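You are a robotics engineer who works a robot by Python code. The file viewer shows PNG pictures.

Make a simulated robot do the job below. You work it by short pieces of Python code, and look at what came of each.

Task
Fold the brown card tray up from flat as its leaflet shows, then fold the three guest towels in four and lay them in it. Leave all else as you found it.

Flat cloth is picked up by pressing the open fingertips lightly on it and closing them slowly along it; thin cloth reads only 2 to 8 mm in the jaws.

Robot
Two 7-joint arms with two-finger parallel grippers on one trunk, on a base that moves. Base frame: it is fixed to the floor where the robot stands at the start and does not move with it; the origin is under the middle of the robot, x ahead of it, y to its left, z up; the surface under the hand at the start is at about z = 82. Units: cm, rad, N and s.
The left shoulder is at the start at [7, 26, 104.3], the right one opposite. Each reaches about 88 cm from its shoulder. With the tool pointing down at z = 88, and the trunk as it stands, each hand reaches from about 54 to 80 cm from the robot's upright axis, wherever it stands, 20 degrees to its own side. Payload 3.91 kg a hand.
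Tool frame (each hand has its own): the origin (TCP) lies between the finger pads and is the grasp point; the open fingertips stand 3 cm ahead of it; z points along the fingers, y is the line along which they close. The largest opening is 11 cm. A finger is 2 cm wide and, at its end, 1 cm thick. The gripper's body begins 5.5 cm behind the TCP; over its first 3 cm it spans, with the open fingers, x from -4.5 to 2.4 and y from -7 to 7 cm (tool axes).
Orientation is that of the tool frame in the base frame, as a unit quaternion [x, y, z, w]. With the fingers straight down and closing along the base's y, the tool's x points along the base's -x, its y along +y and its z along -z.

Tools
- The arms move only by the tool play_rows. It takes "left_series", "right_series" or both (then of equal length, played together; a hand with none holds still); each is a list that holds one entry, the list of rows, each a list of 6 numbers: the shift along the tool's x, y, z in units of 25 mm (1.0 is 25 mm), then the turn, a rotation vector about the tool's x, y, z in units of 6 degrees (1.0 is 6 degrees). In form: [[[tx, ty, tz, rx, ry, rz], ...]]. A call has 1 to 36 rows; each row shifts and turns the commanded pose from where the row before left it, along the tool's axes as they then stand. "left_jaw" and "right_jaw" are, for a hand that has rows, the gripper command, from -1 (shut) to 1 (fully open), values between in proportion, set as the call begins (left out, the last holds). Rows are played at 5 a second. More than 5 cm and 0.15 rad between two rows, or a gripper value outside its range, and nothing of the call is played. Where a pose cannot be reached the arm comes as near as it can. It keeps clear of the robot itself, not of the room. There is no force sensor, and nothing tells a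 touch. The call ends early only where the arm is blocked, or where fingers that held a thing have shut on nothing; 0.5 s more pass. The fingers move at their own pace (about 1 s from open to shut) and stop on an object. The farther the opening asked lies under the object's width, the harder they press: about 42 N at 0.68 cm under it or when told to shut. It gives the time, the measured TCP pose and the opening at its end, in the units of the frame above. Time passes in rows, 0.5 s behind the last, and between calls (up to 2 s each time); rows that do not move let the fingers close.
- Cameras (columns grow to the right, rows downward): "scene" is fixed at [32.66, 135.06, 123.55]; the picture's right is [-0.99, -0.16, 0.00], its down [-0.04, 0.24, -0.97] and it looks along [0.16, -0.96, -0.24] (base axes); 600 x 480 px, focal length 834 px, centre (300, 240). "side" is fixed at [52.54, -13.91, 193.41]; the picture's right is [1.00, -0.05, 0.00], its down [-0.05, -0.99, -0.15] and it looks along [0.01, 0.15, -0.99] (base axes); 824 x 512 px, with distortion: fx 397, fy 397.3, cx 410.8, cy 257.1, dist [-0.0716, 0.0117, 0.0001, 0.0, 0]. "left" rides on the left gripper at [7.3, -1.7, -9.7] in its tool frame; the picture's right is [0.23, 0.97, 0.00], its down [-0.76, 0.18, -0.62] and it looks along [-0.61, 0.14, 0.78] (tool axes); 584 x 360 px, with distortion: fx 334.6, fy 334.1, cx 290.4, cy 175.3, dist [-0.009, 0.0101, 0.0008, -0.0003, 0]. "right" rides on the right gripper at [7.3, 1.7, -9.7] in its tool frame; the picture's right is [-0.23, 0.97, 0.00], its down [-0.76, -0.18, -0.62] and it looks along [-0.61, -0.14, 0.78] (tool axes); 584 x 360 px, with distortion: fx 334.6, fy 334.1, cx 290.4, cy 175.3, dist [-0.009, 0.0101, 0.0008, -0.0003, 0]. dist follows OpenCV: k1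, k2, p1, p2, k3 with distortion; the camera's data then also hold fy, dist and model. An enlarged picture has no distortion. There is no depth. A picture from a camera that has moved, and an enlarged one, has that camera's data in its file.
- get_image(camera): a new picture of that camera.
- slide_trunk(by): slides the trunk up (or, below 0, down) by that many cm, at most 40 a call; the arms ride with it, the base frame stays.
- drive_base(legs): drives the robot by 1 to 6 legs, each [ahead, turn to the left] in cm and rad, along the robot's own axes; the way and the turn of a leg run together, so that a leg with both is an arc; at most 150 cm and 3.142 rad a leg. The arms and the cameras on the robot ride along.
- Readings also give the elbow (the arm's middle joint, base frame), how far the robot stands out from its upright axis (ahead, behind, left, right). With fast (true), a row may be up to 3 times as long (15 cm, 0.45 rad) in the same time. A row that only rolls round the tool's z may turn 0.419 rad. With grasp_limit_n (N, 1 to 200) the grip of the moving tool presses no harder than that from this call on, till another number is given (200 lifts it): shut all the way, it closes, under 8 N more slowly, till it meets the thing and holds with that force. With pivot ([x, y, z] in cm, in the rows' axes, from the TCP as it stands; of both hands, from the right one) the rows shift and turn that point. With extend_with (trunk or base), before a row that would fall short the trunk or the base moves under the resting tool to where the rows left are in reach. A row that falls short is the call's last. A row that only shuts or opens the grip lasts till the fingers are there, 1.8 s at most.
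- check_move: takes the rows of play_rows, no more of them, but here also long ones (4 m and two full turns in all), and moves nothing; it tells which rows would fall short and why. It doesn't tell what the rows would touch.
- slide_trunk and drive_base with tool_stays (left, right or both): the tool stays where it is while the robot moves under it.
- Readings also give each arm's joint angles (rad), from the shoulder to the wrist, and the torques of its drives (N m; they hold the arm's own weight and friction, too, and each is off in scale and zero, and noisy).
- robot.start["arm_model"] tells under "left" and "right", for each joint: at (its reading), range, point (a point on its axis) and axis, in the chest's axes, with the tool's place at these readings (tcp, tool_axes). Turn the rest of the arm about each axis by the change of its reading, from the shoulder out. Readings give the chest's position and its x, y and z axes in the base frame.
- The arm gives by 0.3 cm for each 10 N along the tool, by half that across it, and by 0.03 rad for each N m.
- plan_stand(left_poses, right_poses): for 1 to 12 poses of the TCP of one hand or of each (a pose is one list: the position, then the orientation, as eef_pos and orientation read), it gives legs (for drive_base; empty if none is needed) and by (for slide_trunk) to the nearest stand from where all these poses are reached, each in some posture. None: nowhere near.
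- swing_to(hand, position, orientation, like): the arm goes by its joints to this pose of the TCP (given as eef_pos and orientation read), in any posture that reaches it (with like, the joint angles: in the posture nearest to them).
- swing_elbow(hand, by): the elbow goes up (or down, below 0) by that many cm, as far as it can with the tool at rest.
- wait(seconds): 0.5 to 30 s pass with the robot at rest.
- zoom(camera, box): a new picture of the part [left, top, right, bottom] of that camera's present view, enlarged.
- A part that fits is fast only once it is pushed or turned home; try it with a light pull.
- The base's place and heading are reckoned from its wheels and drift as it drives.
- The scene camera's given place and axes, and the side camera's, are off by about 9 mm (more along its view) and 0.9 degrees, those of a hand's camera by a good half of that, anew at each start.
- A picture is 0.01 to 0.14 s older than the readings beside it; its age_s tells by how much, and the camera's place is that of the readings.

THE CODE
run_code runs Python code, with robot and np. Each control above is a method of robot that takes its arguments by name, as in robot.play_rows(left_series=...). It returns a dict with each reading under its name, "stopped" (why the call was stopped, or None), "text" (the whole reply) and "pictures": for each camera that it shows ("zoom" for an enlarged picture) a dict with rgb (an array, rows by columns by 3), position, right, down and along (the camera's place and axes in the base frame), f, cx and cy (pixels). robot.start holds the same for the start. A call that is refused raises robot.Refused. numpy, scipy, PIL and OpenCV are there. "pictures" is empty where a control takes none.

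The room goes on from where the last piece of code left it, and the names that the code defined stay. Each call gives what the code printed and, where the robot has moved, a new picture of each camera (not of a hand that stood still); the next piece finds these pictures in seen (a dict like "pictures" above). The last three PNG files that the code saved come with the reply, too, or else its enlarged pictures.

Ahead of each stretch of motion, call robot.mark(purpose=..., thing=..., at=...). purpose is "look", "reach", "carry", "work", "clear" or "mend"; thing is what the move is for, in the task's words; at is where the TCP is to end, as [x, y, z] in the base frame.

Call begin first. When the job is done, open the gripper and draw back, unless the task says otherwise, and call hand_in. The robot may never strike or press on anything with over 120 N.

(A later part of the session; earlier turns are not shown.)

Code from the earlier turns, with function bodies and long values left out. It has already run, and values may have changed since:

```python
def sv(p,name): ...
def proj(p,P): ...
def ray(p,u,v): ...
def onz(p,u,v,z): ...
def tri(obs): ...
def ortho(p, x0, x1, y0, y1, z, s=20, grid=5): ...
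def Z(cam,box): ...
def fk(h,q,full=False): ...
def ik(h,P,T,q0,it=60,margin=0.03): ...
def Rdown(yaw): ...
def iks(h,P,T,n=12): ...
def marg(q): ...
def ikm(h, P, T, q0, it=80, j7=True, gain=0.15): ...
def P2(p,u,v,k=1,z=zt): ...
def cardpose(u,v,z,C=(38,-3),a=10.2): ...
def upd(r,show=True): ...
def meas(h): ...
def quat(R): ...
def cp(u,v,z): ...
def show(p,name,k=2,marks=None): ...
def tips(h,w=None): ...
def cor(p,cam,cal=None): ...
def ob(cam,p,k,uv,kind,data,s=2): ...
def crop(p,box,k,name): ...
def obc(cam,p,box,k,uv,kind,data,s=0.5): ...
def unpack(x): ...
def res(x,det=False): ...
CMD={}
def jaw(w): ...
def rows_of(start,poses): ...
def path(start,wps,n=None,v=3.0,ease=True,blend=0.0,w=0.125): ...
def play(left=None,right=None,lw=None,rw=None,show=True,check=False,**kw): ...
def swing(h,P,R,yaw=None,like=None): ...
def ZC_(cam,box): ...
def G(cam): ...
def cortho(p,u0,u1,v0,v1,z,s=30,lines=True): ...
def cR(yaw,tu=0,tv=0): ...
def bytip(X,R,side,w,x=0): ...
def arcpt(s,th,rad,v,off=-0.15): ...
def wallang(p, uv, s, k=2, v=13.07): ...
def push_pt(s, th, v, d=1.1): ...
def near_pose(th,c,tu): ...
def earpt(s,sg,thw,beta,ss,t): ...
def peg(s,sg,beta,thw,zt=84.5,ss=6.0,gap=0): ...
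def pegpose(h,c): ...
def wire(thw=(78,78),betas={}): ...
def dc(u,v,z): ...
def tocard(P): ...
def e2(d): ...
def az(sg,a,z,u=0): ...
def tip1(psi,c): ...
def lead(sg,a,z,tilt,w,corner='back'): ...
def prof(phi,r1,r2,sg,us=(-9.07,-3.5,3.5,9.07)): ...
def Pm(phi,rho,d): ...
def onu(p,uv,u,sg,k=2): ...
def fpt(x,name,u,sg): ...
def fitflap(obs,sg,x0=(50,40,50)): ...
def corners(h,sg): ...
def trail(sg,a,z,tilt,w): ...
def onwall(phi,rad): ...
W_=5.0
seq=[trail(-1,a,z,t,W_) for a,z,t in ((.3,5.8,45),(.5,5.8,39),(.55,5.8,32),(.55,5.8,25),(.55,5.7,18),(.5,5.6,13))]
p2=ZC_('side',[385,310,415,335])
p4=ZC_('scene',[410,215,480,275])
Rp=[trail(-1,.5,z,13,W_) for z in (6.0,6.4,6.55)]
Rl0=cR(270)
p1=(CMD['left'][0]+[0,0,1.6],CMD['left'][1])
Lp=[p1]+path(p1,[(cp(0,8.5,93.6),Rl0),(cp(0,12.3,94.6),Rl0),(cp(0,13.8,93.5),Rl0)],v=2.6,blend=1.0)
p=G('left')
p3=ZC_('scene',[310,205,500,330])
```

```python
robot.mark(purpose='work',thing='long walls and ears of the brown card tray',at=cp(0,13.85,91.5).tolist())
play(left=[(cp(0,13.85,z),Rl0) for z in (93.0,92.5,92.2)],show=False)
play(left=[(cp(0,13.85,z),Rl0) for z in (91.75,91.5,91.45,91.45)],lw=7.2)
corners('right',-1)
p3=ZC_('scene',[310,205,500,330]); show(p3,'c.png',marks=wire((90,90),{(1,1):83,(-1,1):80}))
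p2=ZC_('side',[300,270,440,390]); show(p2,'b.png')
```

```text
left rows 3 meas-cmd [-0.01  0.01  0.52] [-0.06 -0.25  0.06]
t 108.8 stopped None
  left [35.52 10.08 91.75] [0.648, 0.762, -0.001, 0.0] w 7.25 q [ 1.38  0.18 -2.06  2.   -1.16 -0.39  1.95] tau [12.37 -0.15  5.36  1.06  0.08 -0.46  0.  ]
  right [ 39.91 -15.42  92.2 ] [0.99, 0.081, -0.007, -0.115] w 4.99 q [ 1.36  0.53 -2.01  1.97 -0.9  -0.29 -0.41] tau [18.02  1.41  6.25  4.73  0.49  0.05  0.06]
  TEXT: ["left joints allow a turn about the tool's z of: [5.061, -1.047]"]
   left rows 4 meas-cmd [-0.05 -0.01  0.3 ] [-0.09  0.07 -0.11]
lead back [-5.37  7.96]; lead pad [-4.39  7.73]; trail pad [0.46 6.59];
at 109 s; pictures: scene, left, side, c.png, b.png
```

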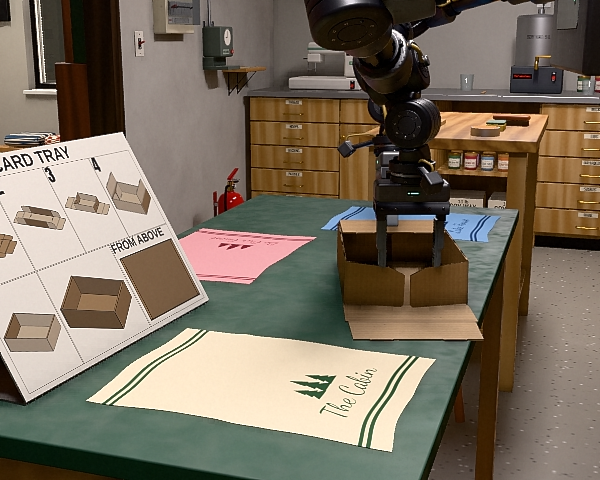

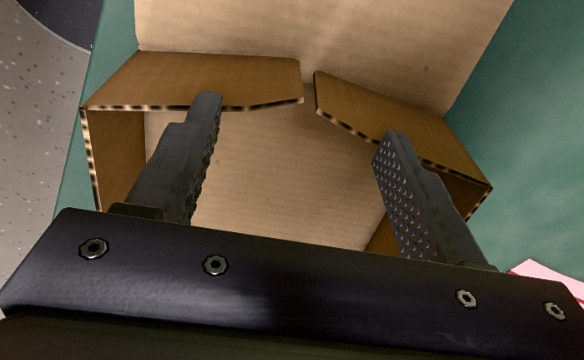

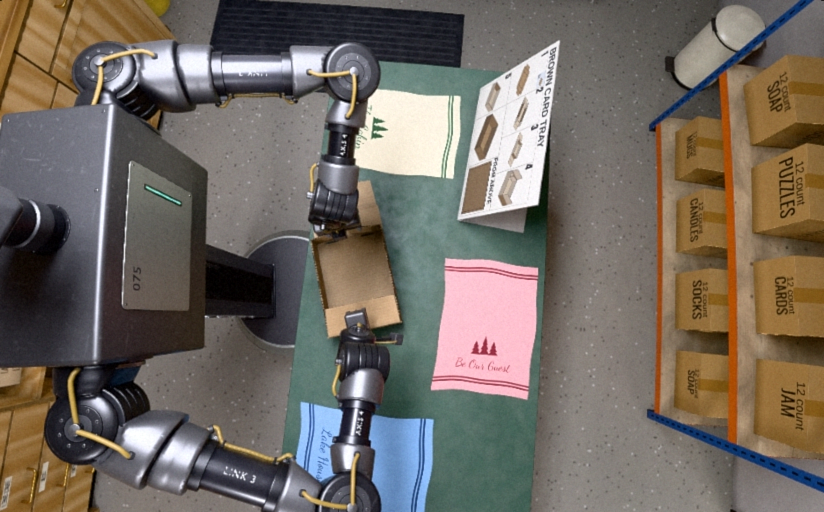

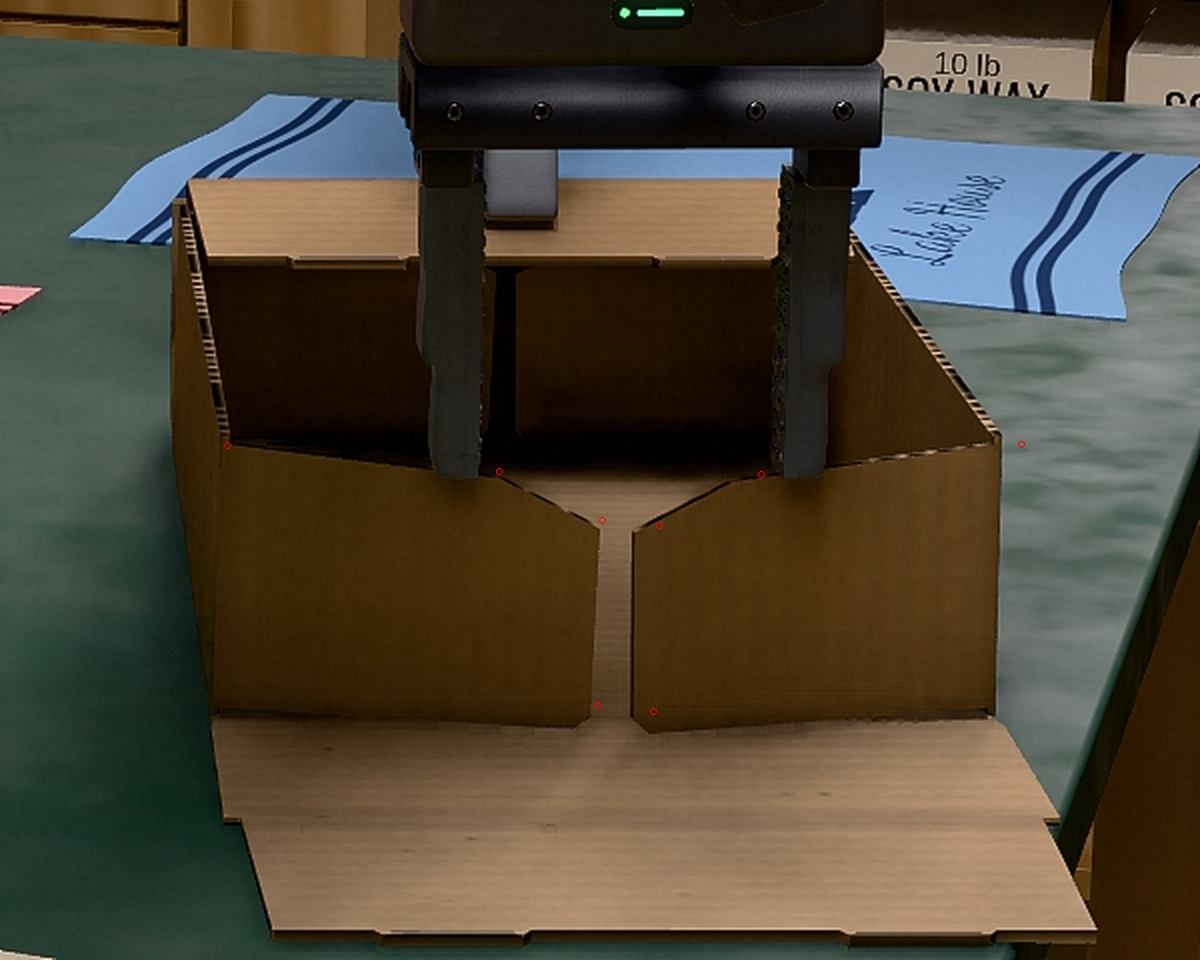

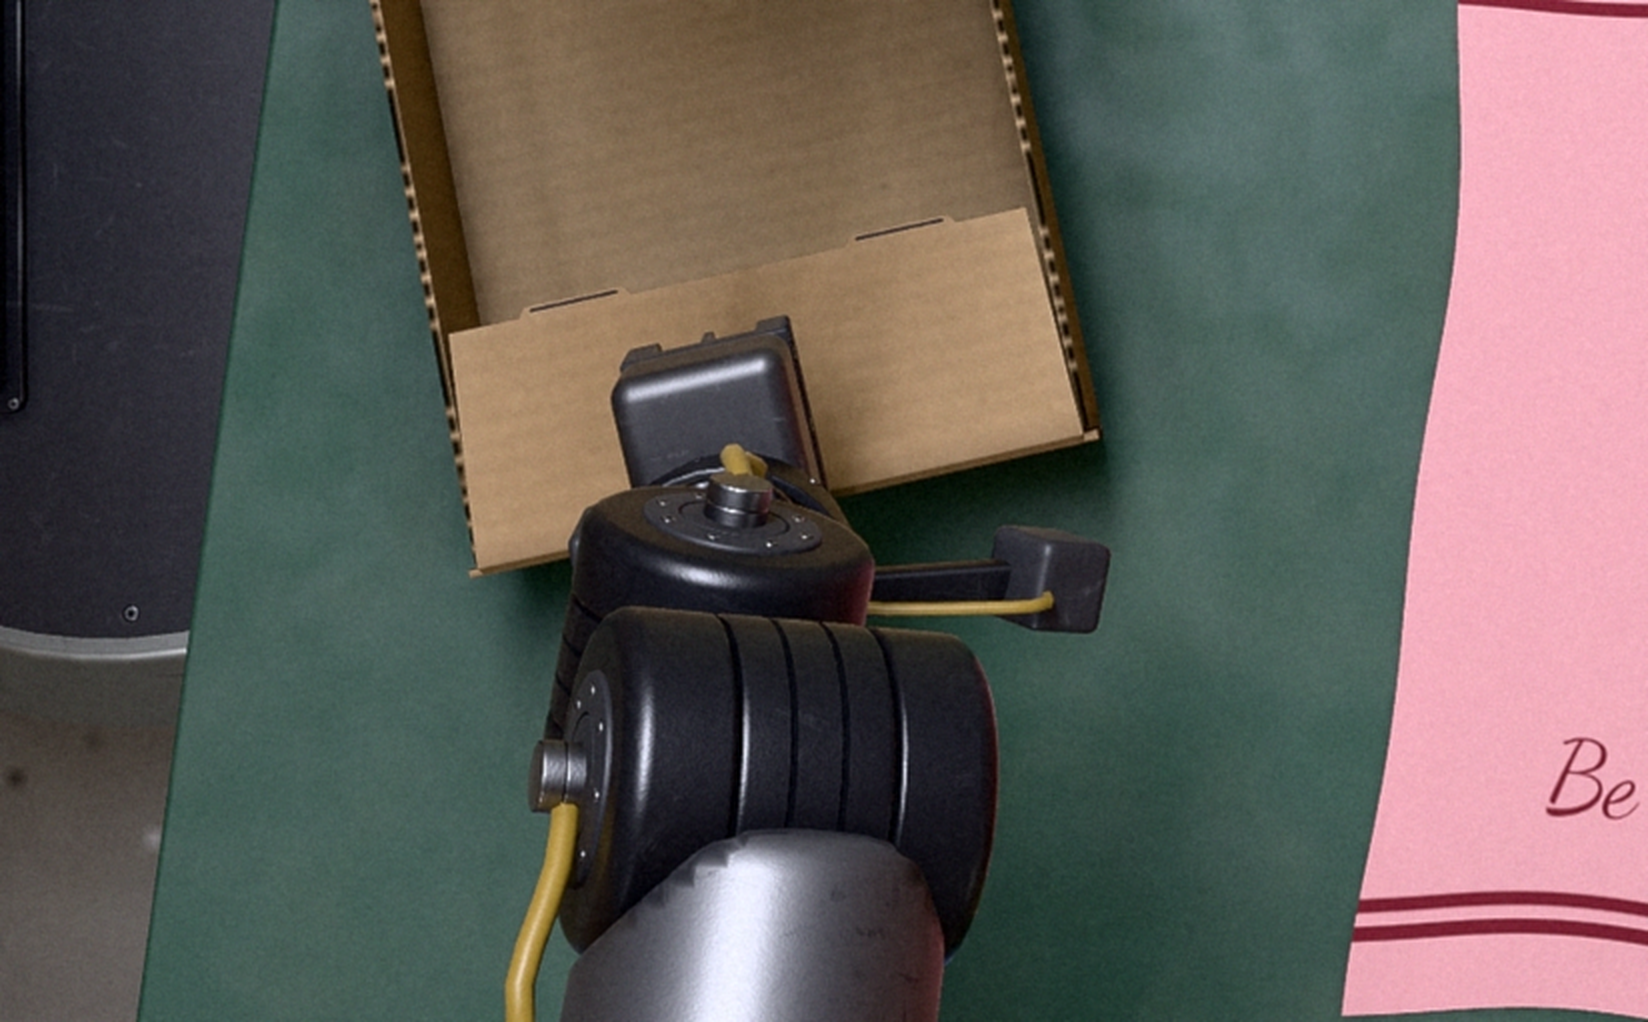

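```python
CF={'C':np.array([37.97,-3.56]),'a':9.1}
seq=[trail(-1,a,z,t,W_) for a,z,t in ((.4,6.3,9),(.35,5.9,4),(.3,5.2,1),(.3,4.4,0),(.35,3.8,0))]
robot.mark(purpose='work',thing='right inner wall of the brown card tray',at=trail(-1,.2,1.8,0,1.0)[0].tolist())
play(right=seq)
corners('right',-1)
p=G('right'); show(p,'a.png')
p3=ZC_('scene',[320,205,480,300]); show(p3,'c.png')
```

```text
t 110.2 stopped None
  left [35.52 10.06 91.74] [0.647, 0.762, -0.002, 0.001] w 7.22 q [ 1.38  0.18 -2.06  2.   -1.15 -0.39  1.95] tau [12.49  0.64  4.46  0.97 -0.23 -0.34 -0.05]
  right [ 39.85 -14.53  88.95] [0.997, 0.08, 0.001, -0.001] w 4.99 q [ 1.34  0.32 -2.07  1.87 -1.07 -0.37 -0.22] tau [19.29  1.75  5.71  3.74 -0.2  -0.31  0.04]
  TEXT: ["right joints allow a turn about the tool's z of: [3.316, -2.967]"]
   right rows 5 meas-cmd [0.12 0.04 0.03] [ 0.12 -0.11  0.08]
lead back [-5.67  3.84]; lead pad [-4.67  3.83]; trail pad [0.32 3.83];
at 110 s; pictures: scene, right, side, a.png, c.png
```

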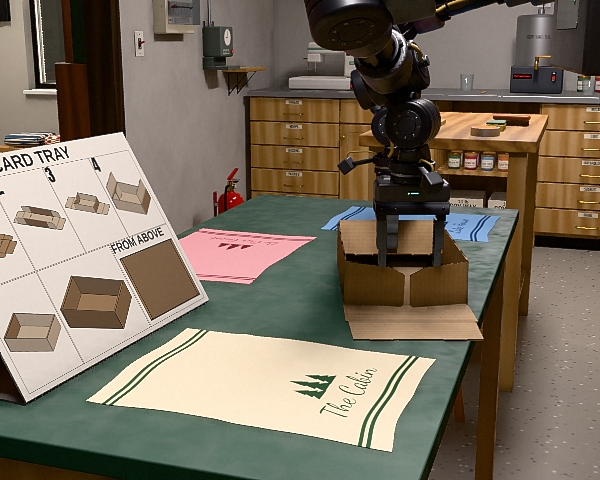

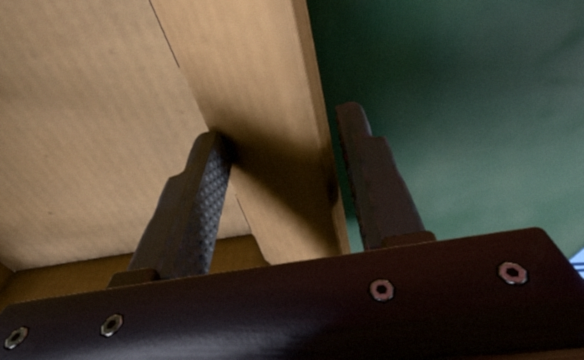

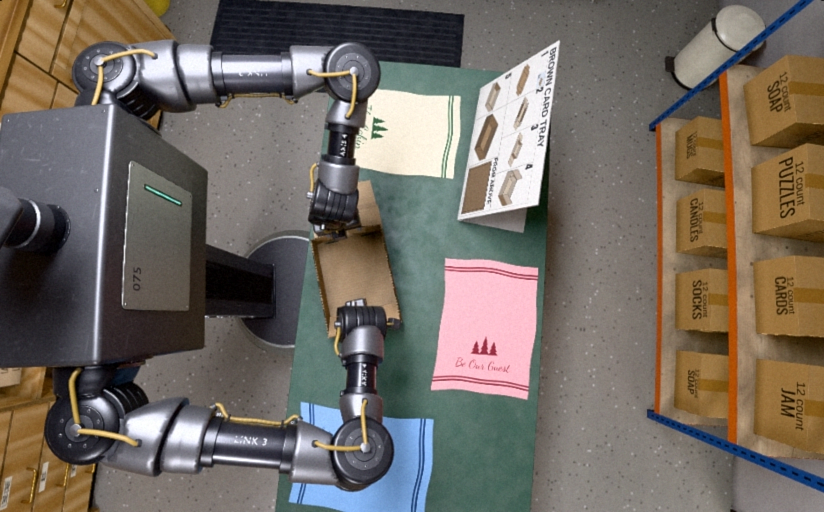

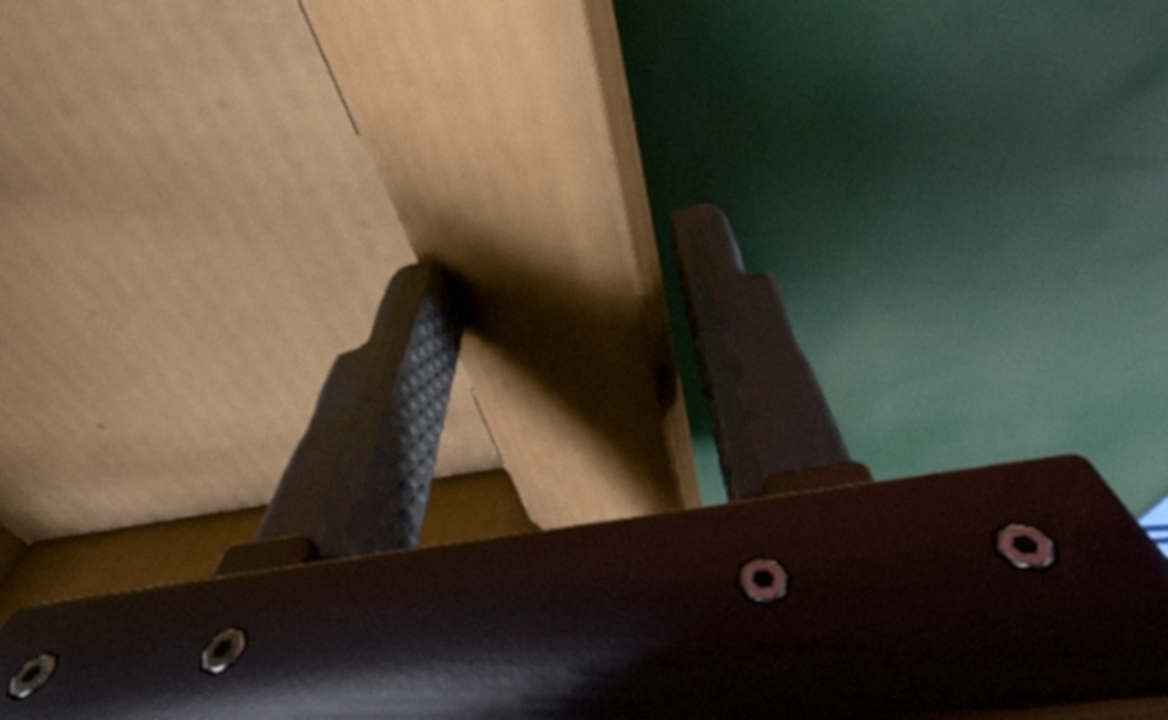

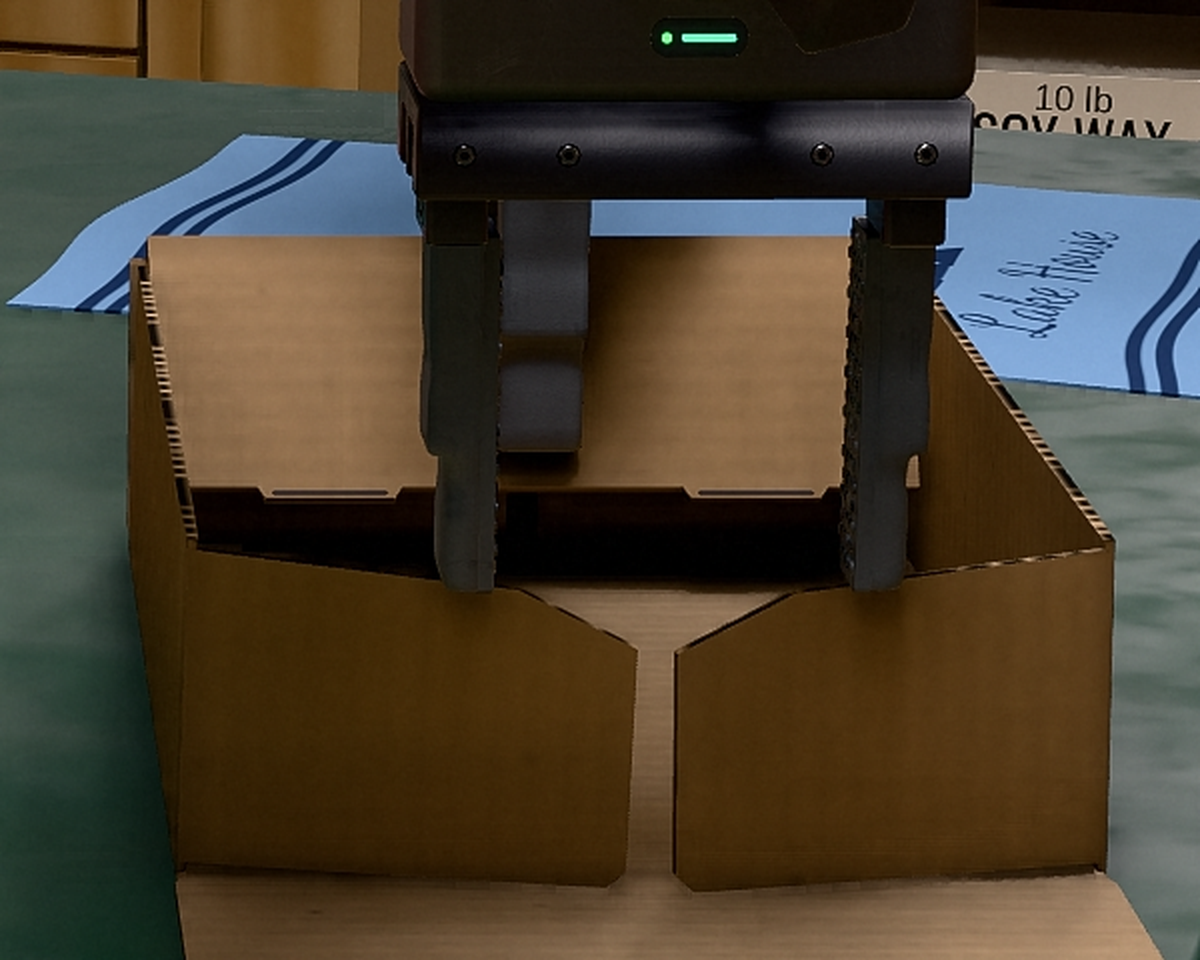

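```python
seq=[trail(-1,a,z,0,w) for a,z,w in ((.45,3.3,4.2),(.45,2.7,3.3),(.4,2.2,2.5),(.3,2.0,2.1))]
play(right=seq,rw=2.1,grasp_limit_n=7)
corners('right',-1)
p=G('right'); show(p,'a.png')
p3=ZC_('scene',[320,205,480,300]); show(p3,'c.png')
```

```text
t 111.5 stopped None
  left [35.52 10.11 91.75] [0.647, 0.762, -0.002, 0.001] w 7.22 q [ 1.38  0.18 -2.06  2.   -1.15 -0.39  1.95] tau [11.96  0.43  4.47  0.97 -0.04 -0.17 -0.13]
  right [ 40.06 -15.7   87.24] [0.997, 0.08, 0.001, -0.004] w 3.66 q [ 1.31  0.35 -2.08  1.83 -1.03 -0.38 -0.29] tau [17.9   3.73  3.29  3.13 -1.36 -0.45  0.08]
  TEXT: ["right joints allow a turn about the tool's z of: [3.316, -2.793]"]
   right rows 4 meas-cmd [0.11 0.25 0.12] [ 0.47 -0.08  0.08]
lead back [-3.84  2.14]; lead pad [-2.84  2.13]; trail pad [0.82 2.11];
at 112 s; pictures: scene, right, side, a.png, c.png
```

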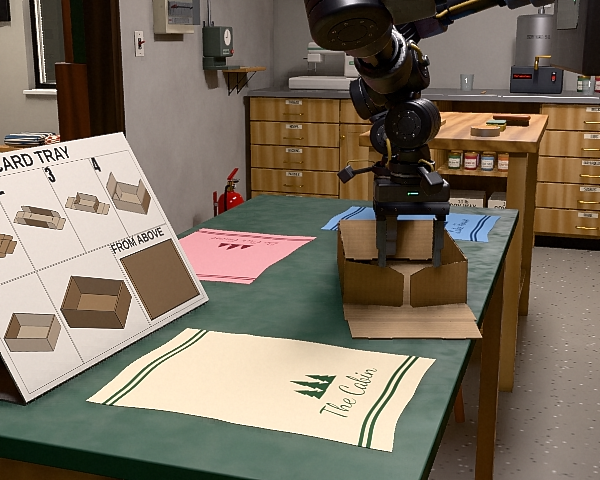

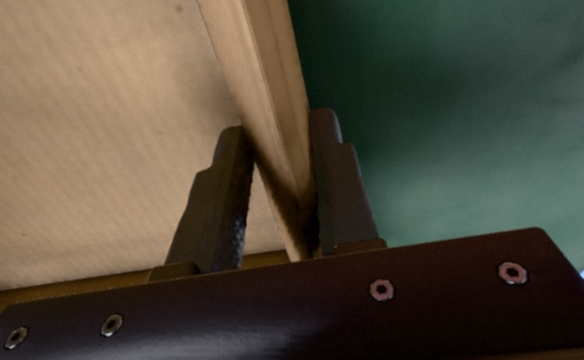

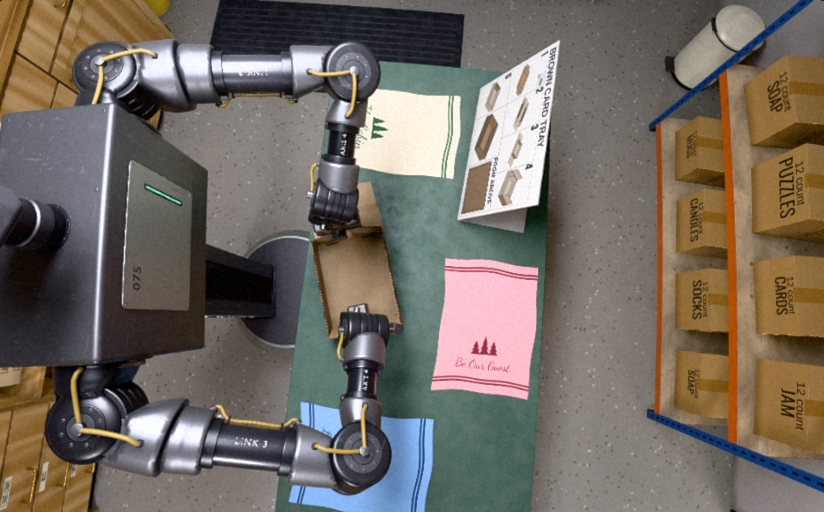

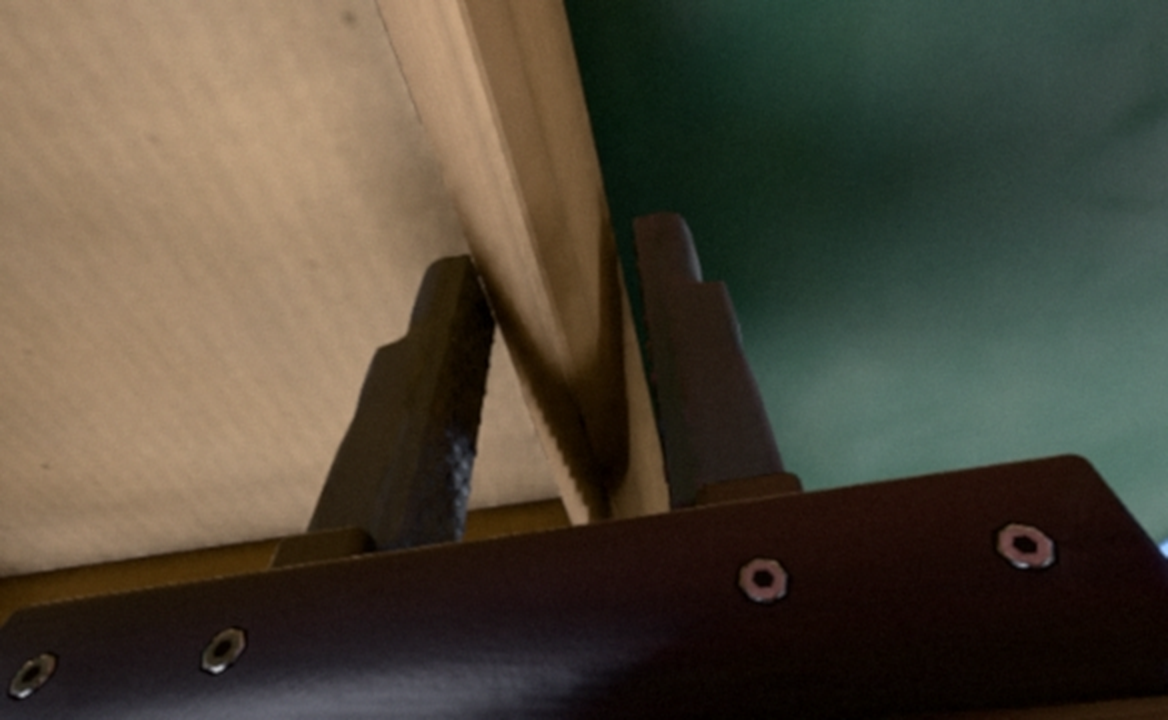

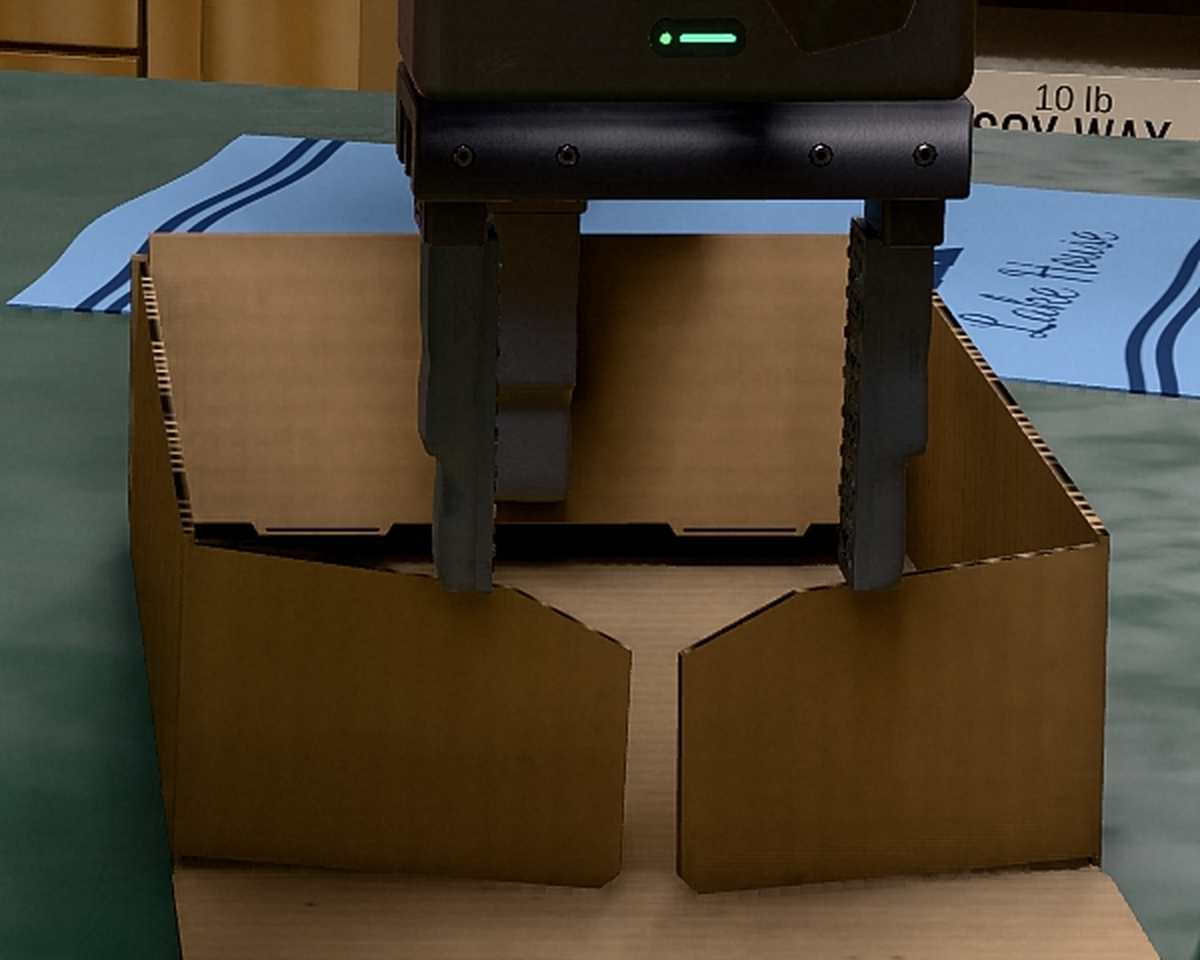

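```python
Rv=cR(180)
seq=[(az(-1,a,z+3),Rv) for a,z in ((-.6,1.9),(-.4,1.85),(-.25,1.85),(-.2,1.85),(-.2,1.85))]
r=play(right=seq,rw=0,grasp_limit_n=20)
corners('right',-1)
p=G('right'); show(p,'a.png')
p3=ZC_('scene',[320,205,480,300]); show(p3,'c.png')
p2=ZC_('side',[300,270,440,390]); show(p2,'b.png')
```

```text
t 113.8 stopped None
  left [35.58 10.09 91.74] [0.647, 0.762, -0.002, 0.001] w 7.25 q [ 1.38  0.18 -2.06  2.   -1.15 -0.39  1.95] tau [12.37  0.45  4.    1.41 -0.1  -0.28 -0.03]
  right [ 40.15 -16.35  86.94] [0.997, 0.078, 0.001, -0.004] w 1.74 q [ 1.31  0.36 -2.09  1.83 -1.02 -0.39 -0.31] tau [20.17  3.79  5.07  4.34 -0.89 -0.16  0.  ]
  TEXT: ["right joints allow a turn about the tool's z of: [3.316, -2.793]"]
   right rows 5 meas-cmd [ 0.11  0.15 -0.03] [ 0.47 -0.08 -0.15]
lead back [-2.22  1.83]; lead pad [-1.22  1.83]; trail pad [0.52 1.81];
at 116 s; pictures: scene, right, side, a.png, c.png, b.png
```

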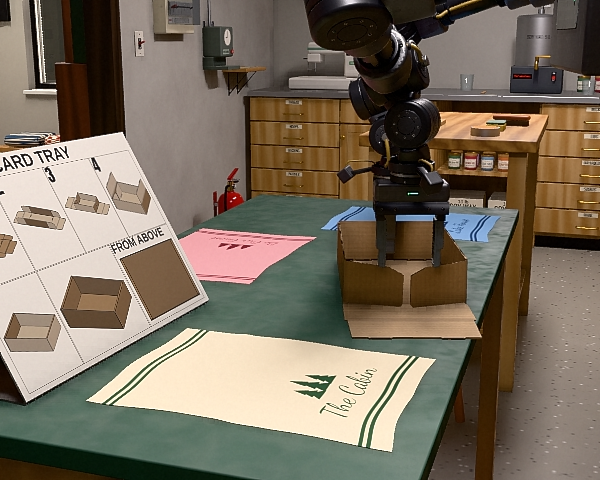

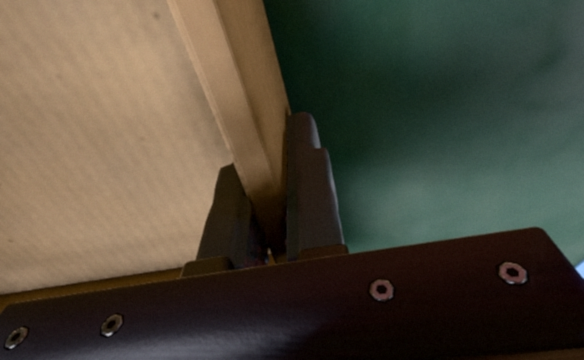

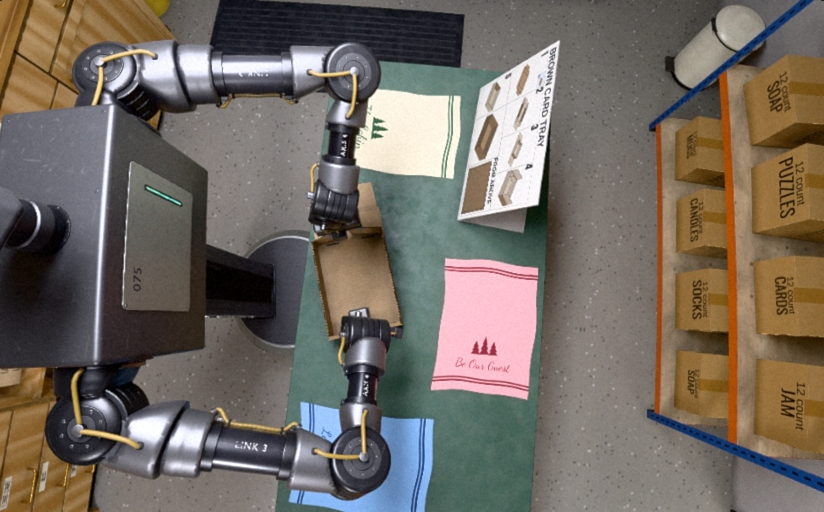

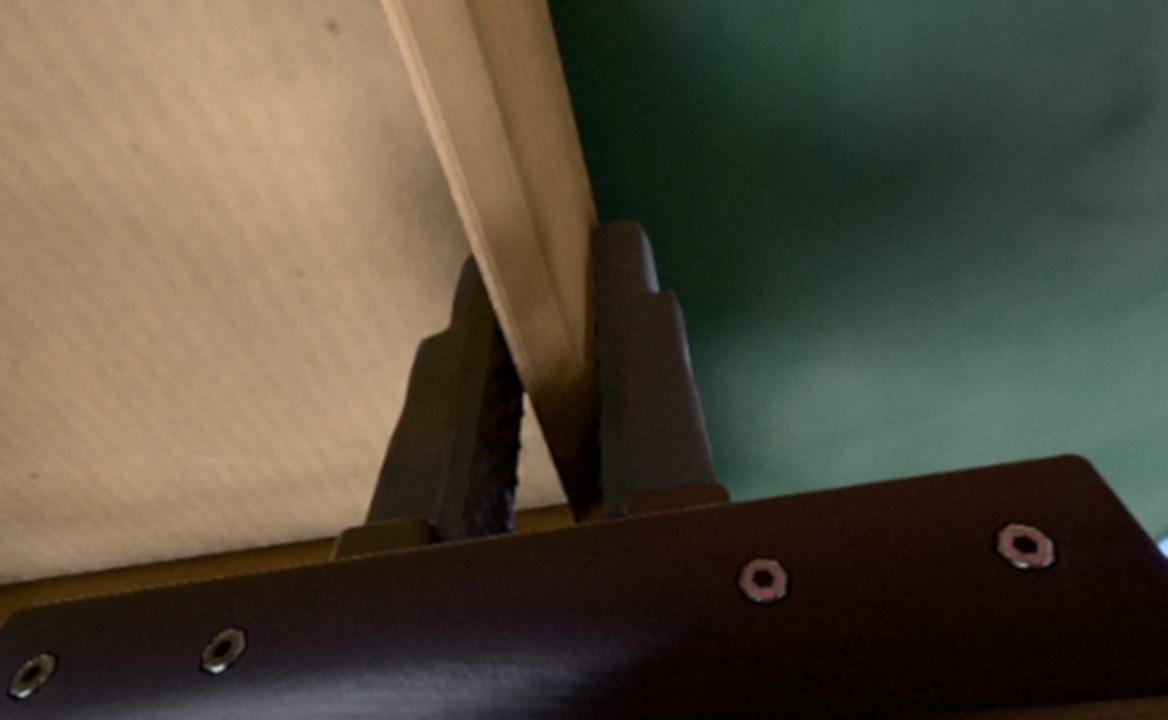

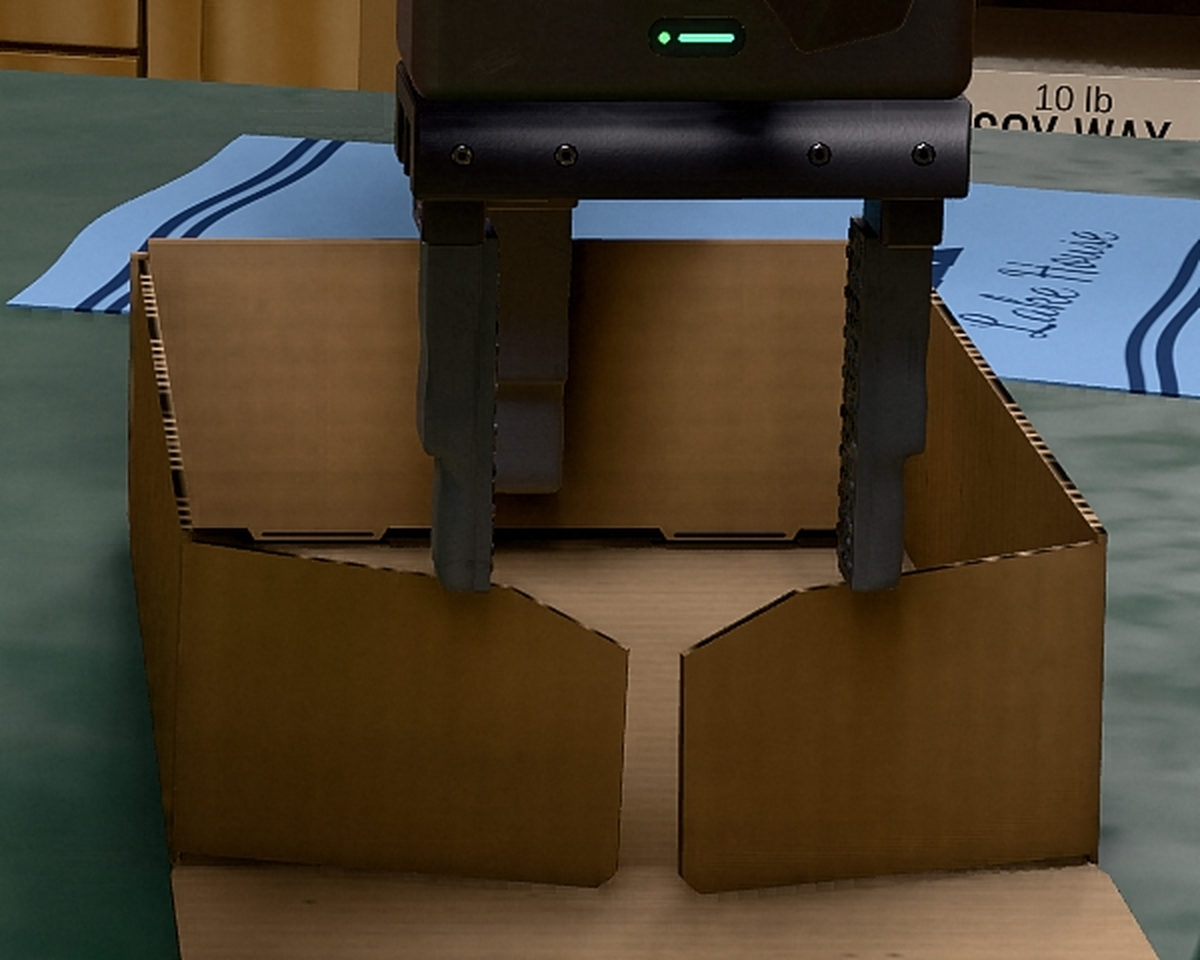

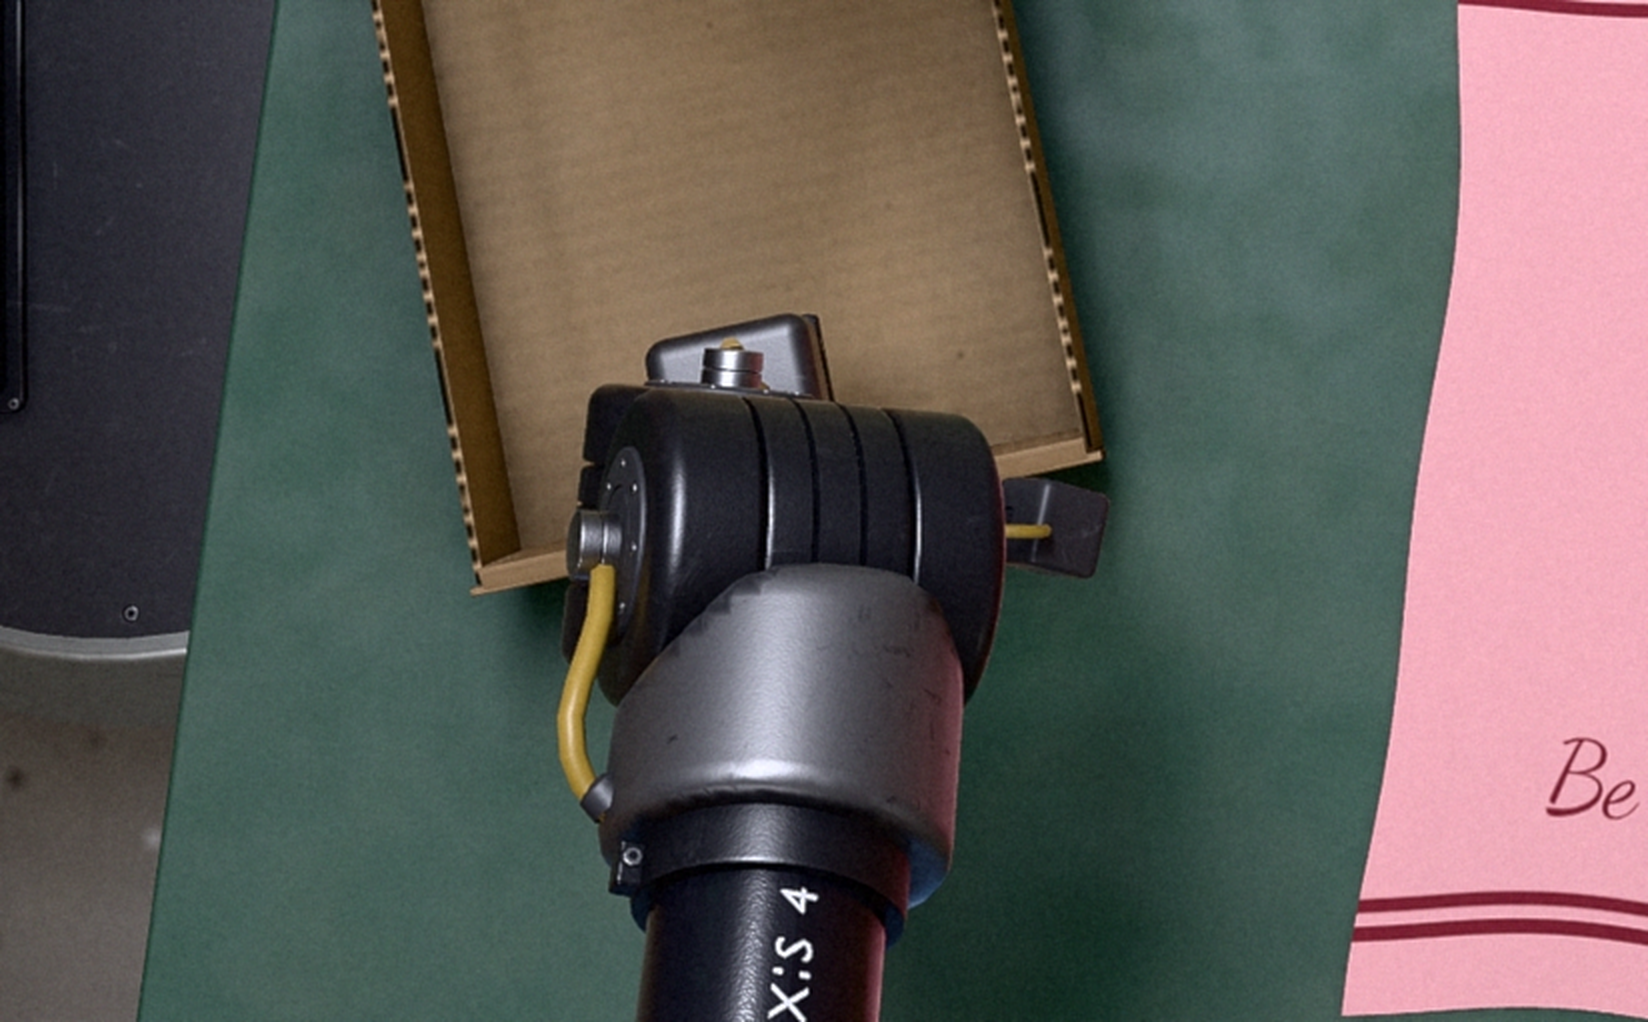

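```python
seq=[(az(-1,a,z+3),Rv) for a,z in ((-.1,1.95),(0,2.05),(0.05,2.05),(0.05,2.05))]
r=play(right=seq,rw=0,grasp_limit_n=40)
corners('right',-1)
p3=ZC_('scene',[335,215,455,285]); show(p3,'c.png')
p=G('right'); show(p,'a.png')
```

```text
t 116.8 stopped None
  left [35.57 10.09 91.74] [0.648, 0.762, -0.001, 0.0] w 7.22 q [ 1.38  0.18 -2.06  2.   -1.16 -0.39  1.95] tau [12.43  0.23  4.59  1.53  0.06 -0.31  0.  ]
  right [ 40.24 -16.72  87.08] [0.997, 0.078, 0.001, 0.004] w 0.81 q [ 1.31  0.36 -2.09  1.83 -1.04 -0.39 -0.3 ] tau [19.33  0.47  6.84  5.3   0.59  0.14 -0.01]
  TEXT: ["right joints allow a turn about the tool's z of: [3.316, -2.793]"]
   right rows 4 meas-cmd [ 0.16  0.02 -0.09] [-0.45 -0.15 -0.15]
lead back [-1.33  1.95]; lead pad [-0.33  1.96]; trail pad [0.48 1.96];
at 117 s; pictures: scene, side, c.png, a.png
```

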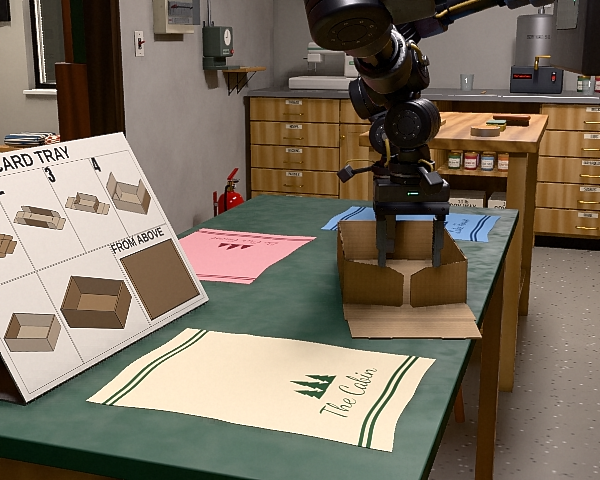

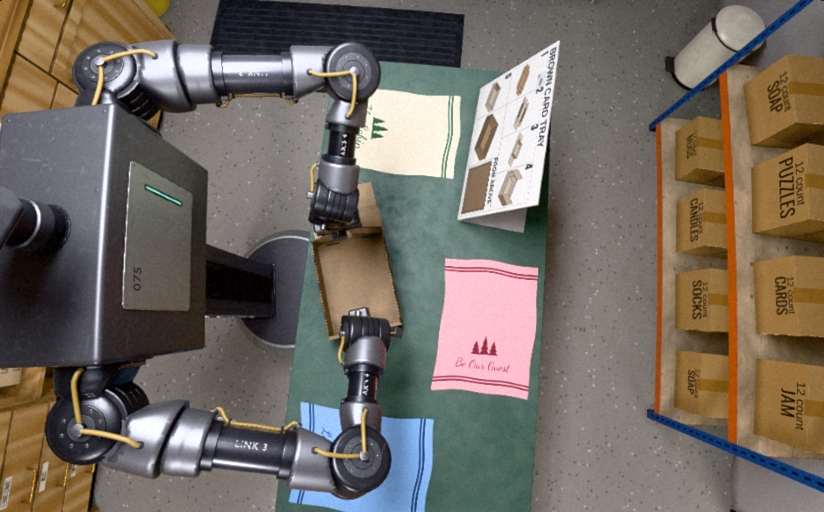

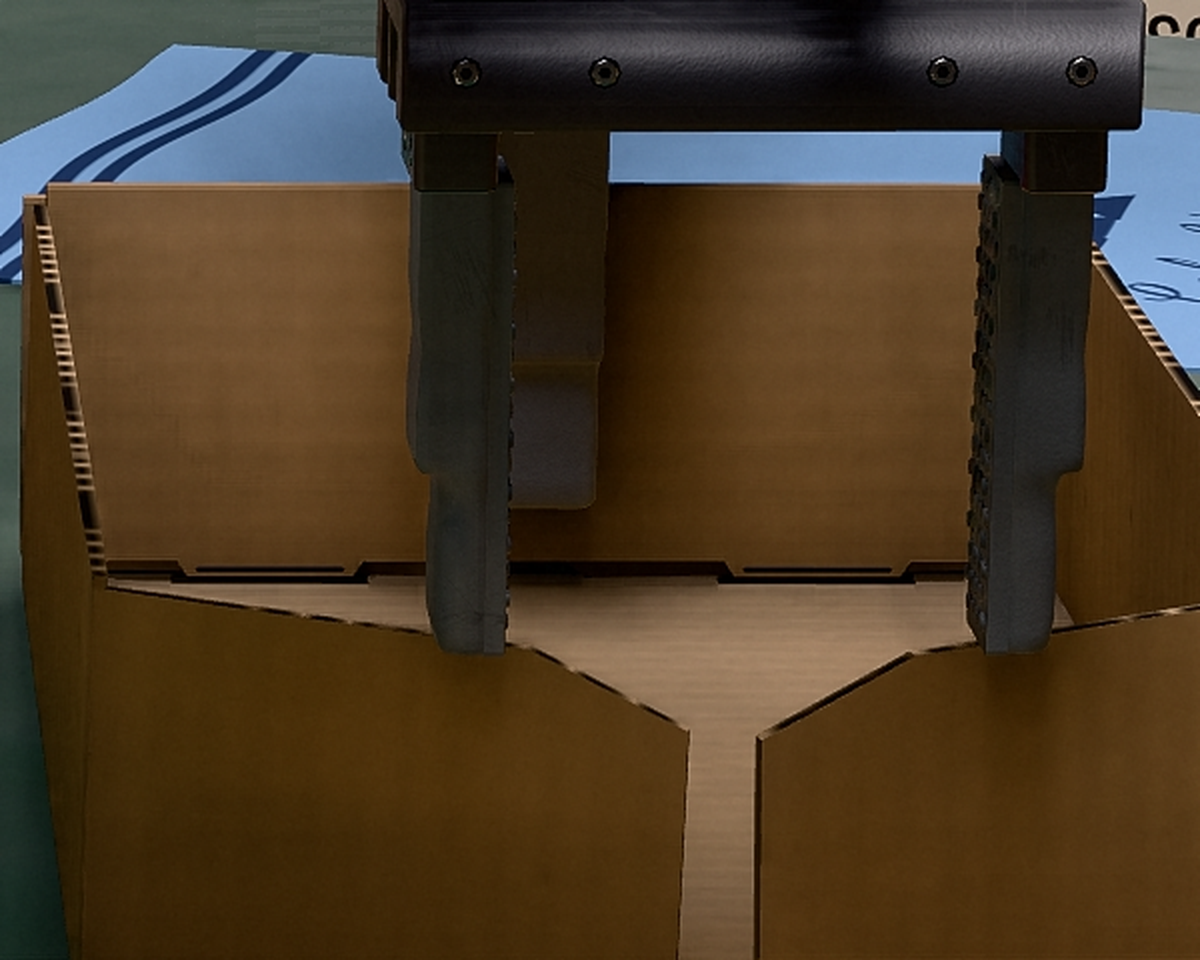

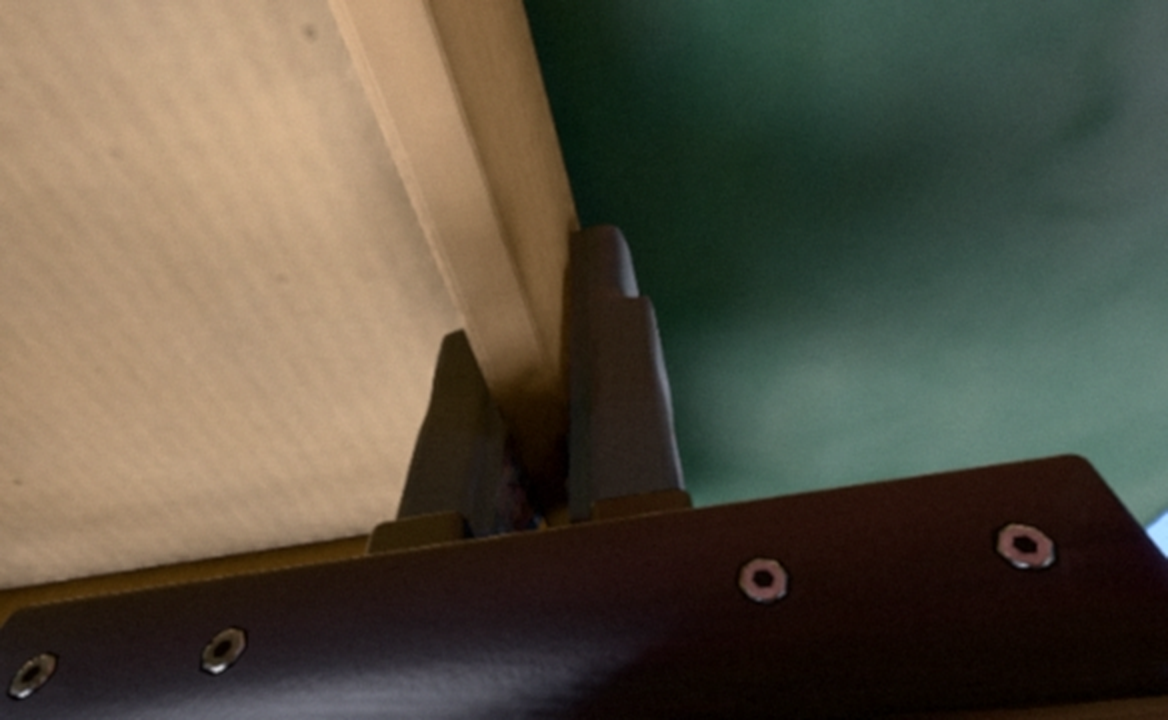

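```python
seq=[(az(-1,0.08,z+3),Rv) for z in (1.9,1.5,1.1,.8,.6,.6)]
r=play(right=seq,rw=0,grasp_limit_n=18)
print(r['text'][-400:])
corners('right',-1)
p3=ZC_('scene',[335,215,455,285]); show(p3,'c.png')
```

```text
t 118.1 stopped None
  left [35.56 10.08 91.75] [0.647, 0.762, -0.001, 0.001] w 7.22 q [ 1.38  0.18 -2.06  2.   -1.15 -0.39  1.95] tau [11.68  0.25  4.13  2.39  0.    0.33 -0.03]
  right [ 40.25 -16.75  86.66] [0.997, 0.078, 0.004, 0.0] w 0.9 q [ 1.3   0.37 -2.09  1.81 -1.02 -0.39 -0.32] tau [10.6  -0.38  2.22  2.45  1.14 -0.18  0.05]
  TEXT: ["right joints allow a turn about the tool's z of: [3.491, -2.793]"]
   right rows 6 meas-cmd [0.16 0.02 0.94] [ 0.04 -0.46 -0.15]
nt torques: [10.6, -0.38, 2.22, 2.45, 1.14, -0.18, 0.05]
right_elbow: [41.6, -37.1, 125.1]
right joints allow a turn about the tool's z of: [3.491, -2.793]
trunk travel left (down, up): [-87.3, 6.7]
robot x, y, heading: [0.17, 0.22, 0.002]
stands out: [51.0, 28.0, 38.0, 44.0]
chest position: [-0.25, -0.01, 136.32]
chest axes: [[1.0, -0.0003, 0.0021], [0.0003, 1.0, 0.0001], [-0.0021, -0.0001, 1.0]]
lead back [-1.36  1.54]; lead pad [-0.36  1.54]; trail pad [0.54 1.54];
at 118 s; pictures: scene, right, side, c.png
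```

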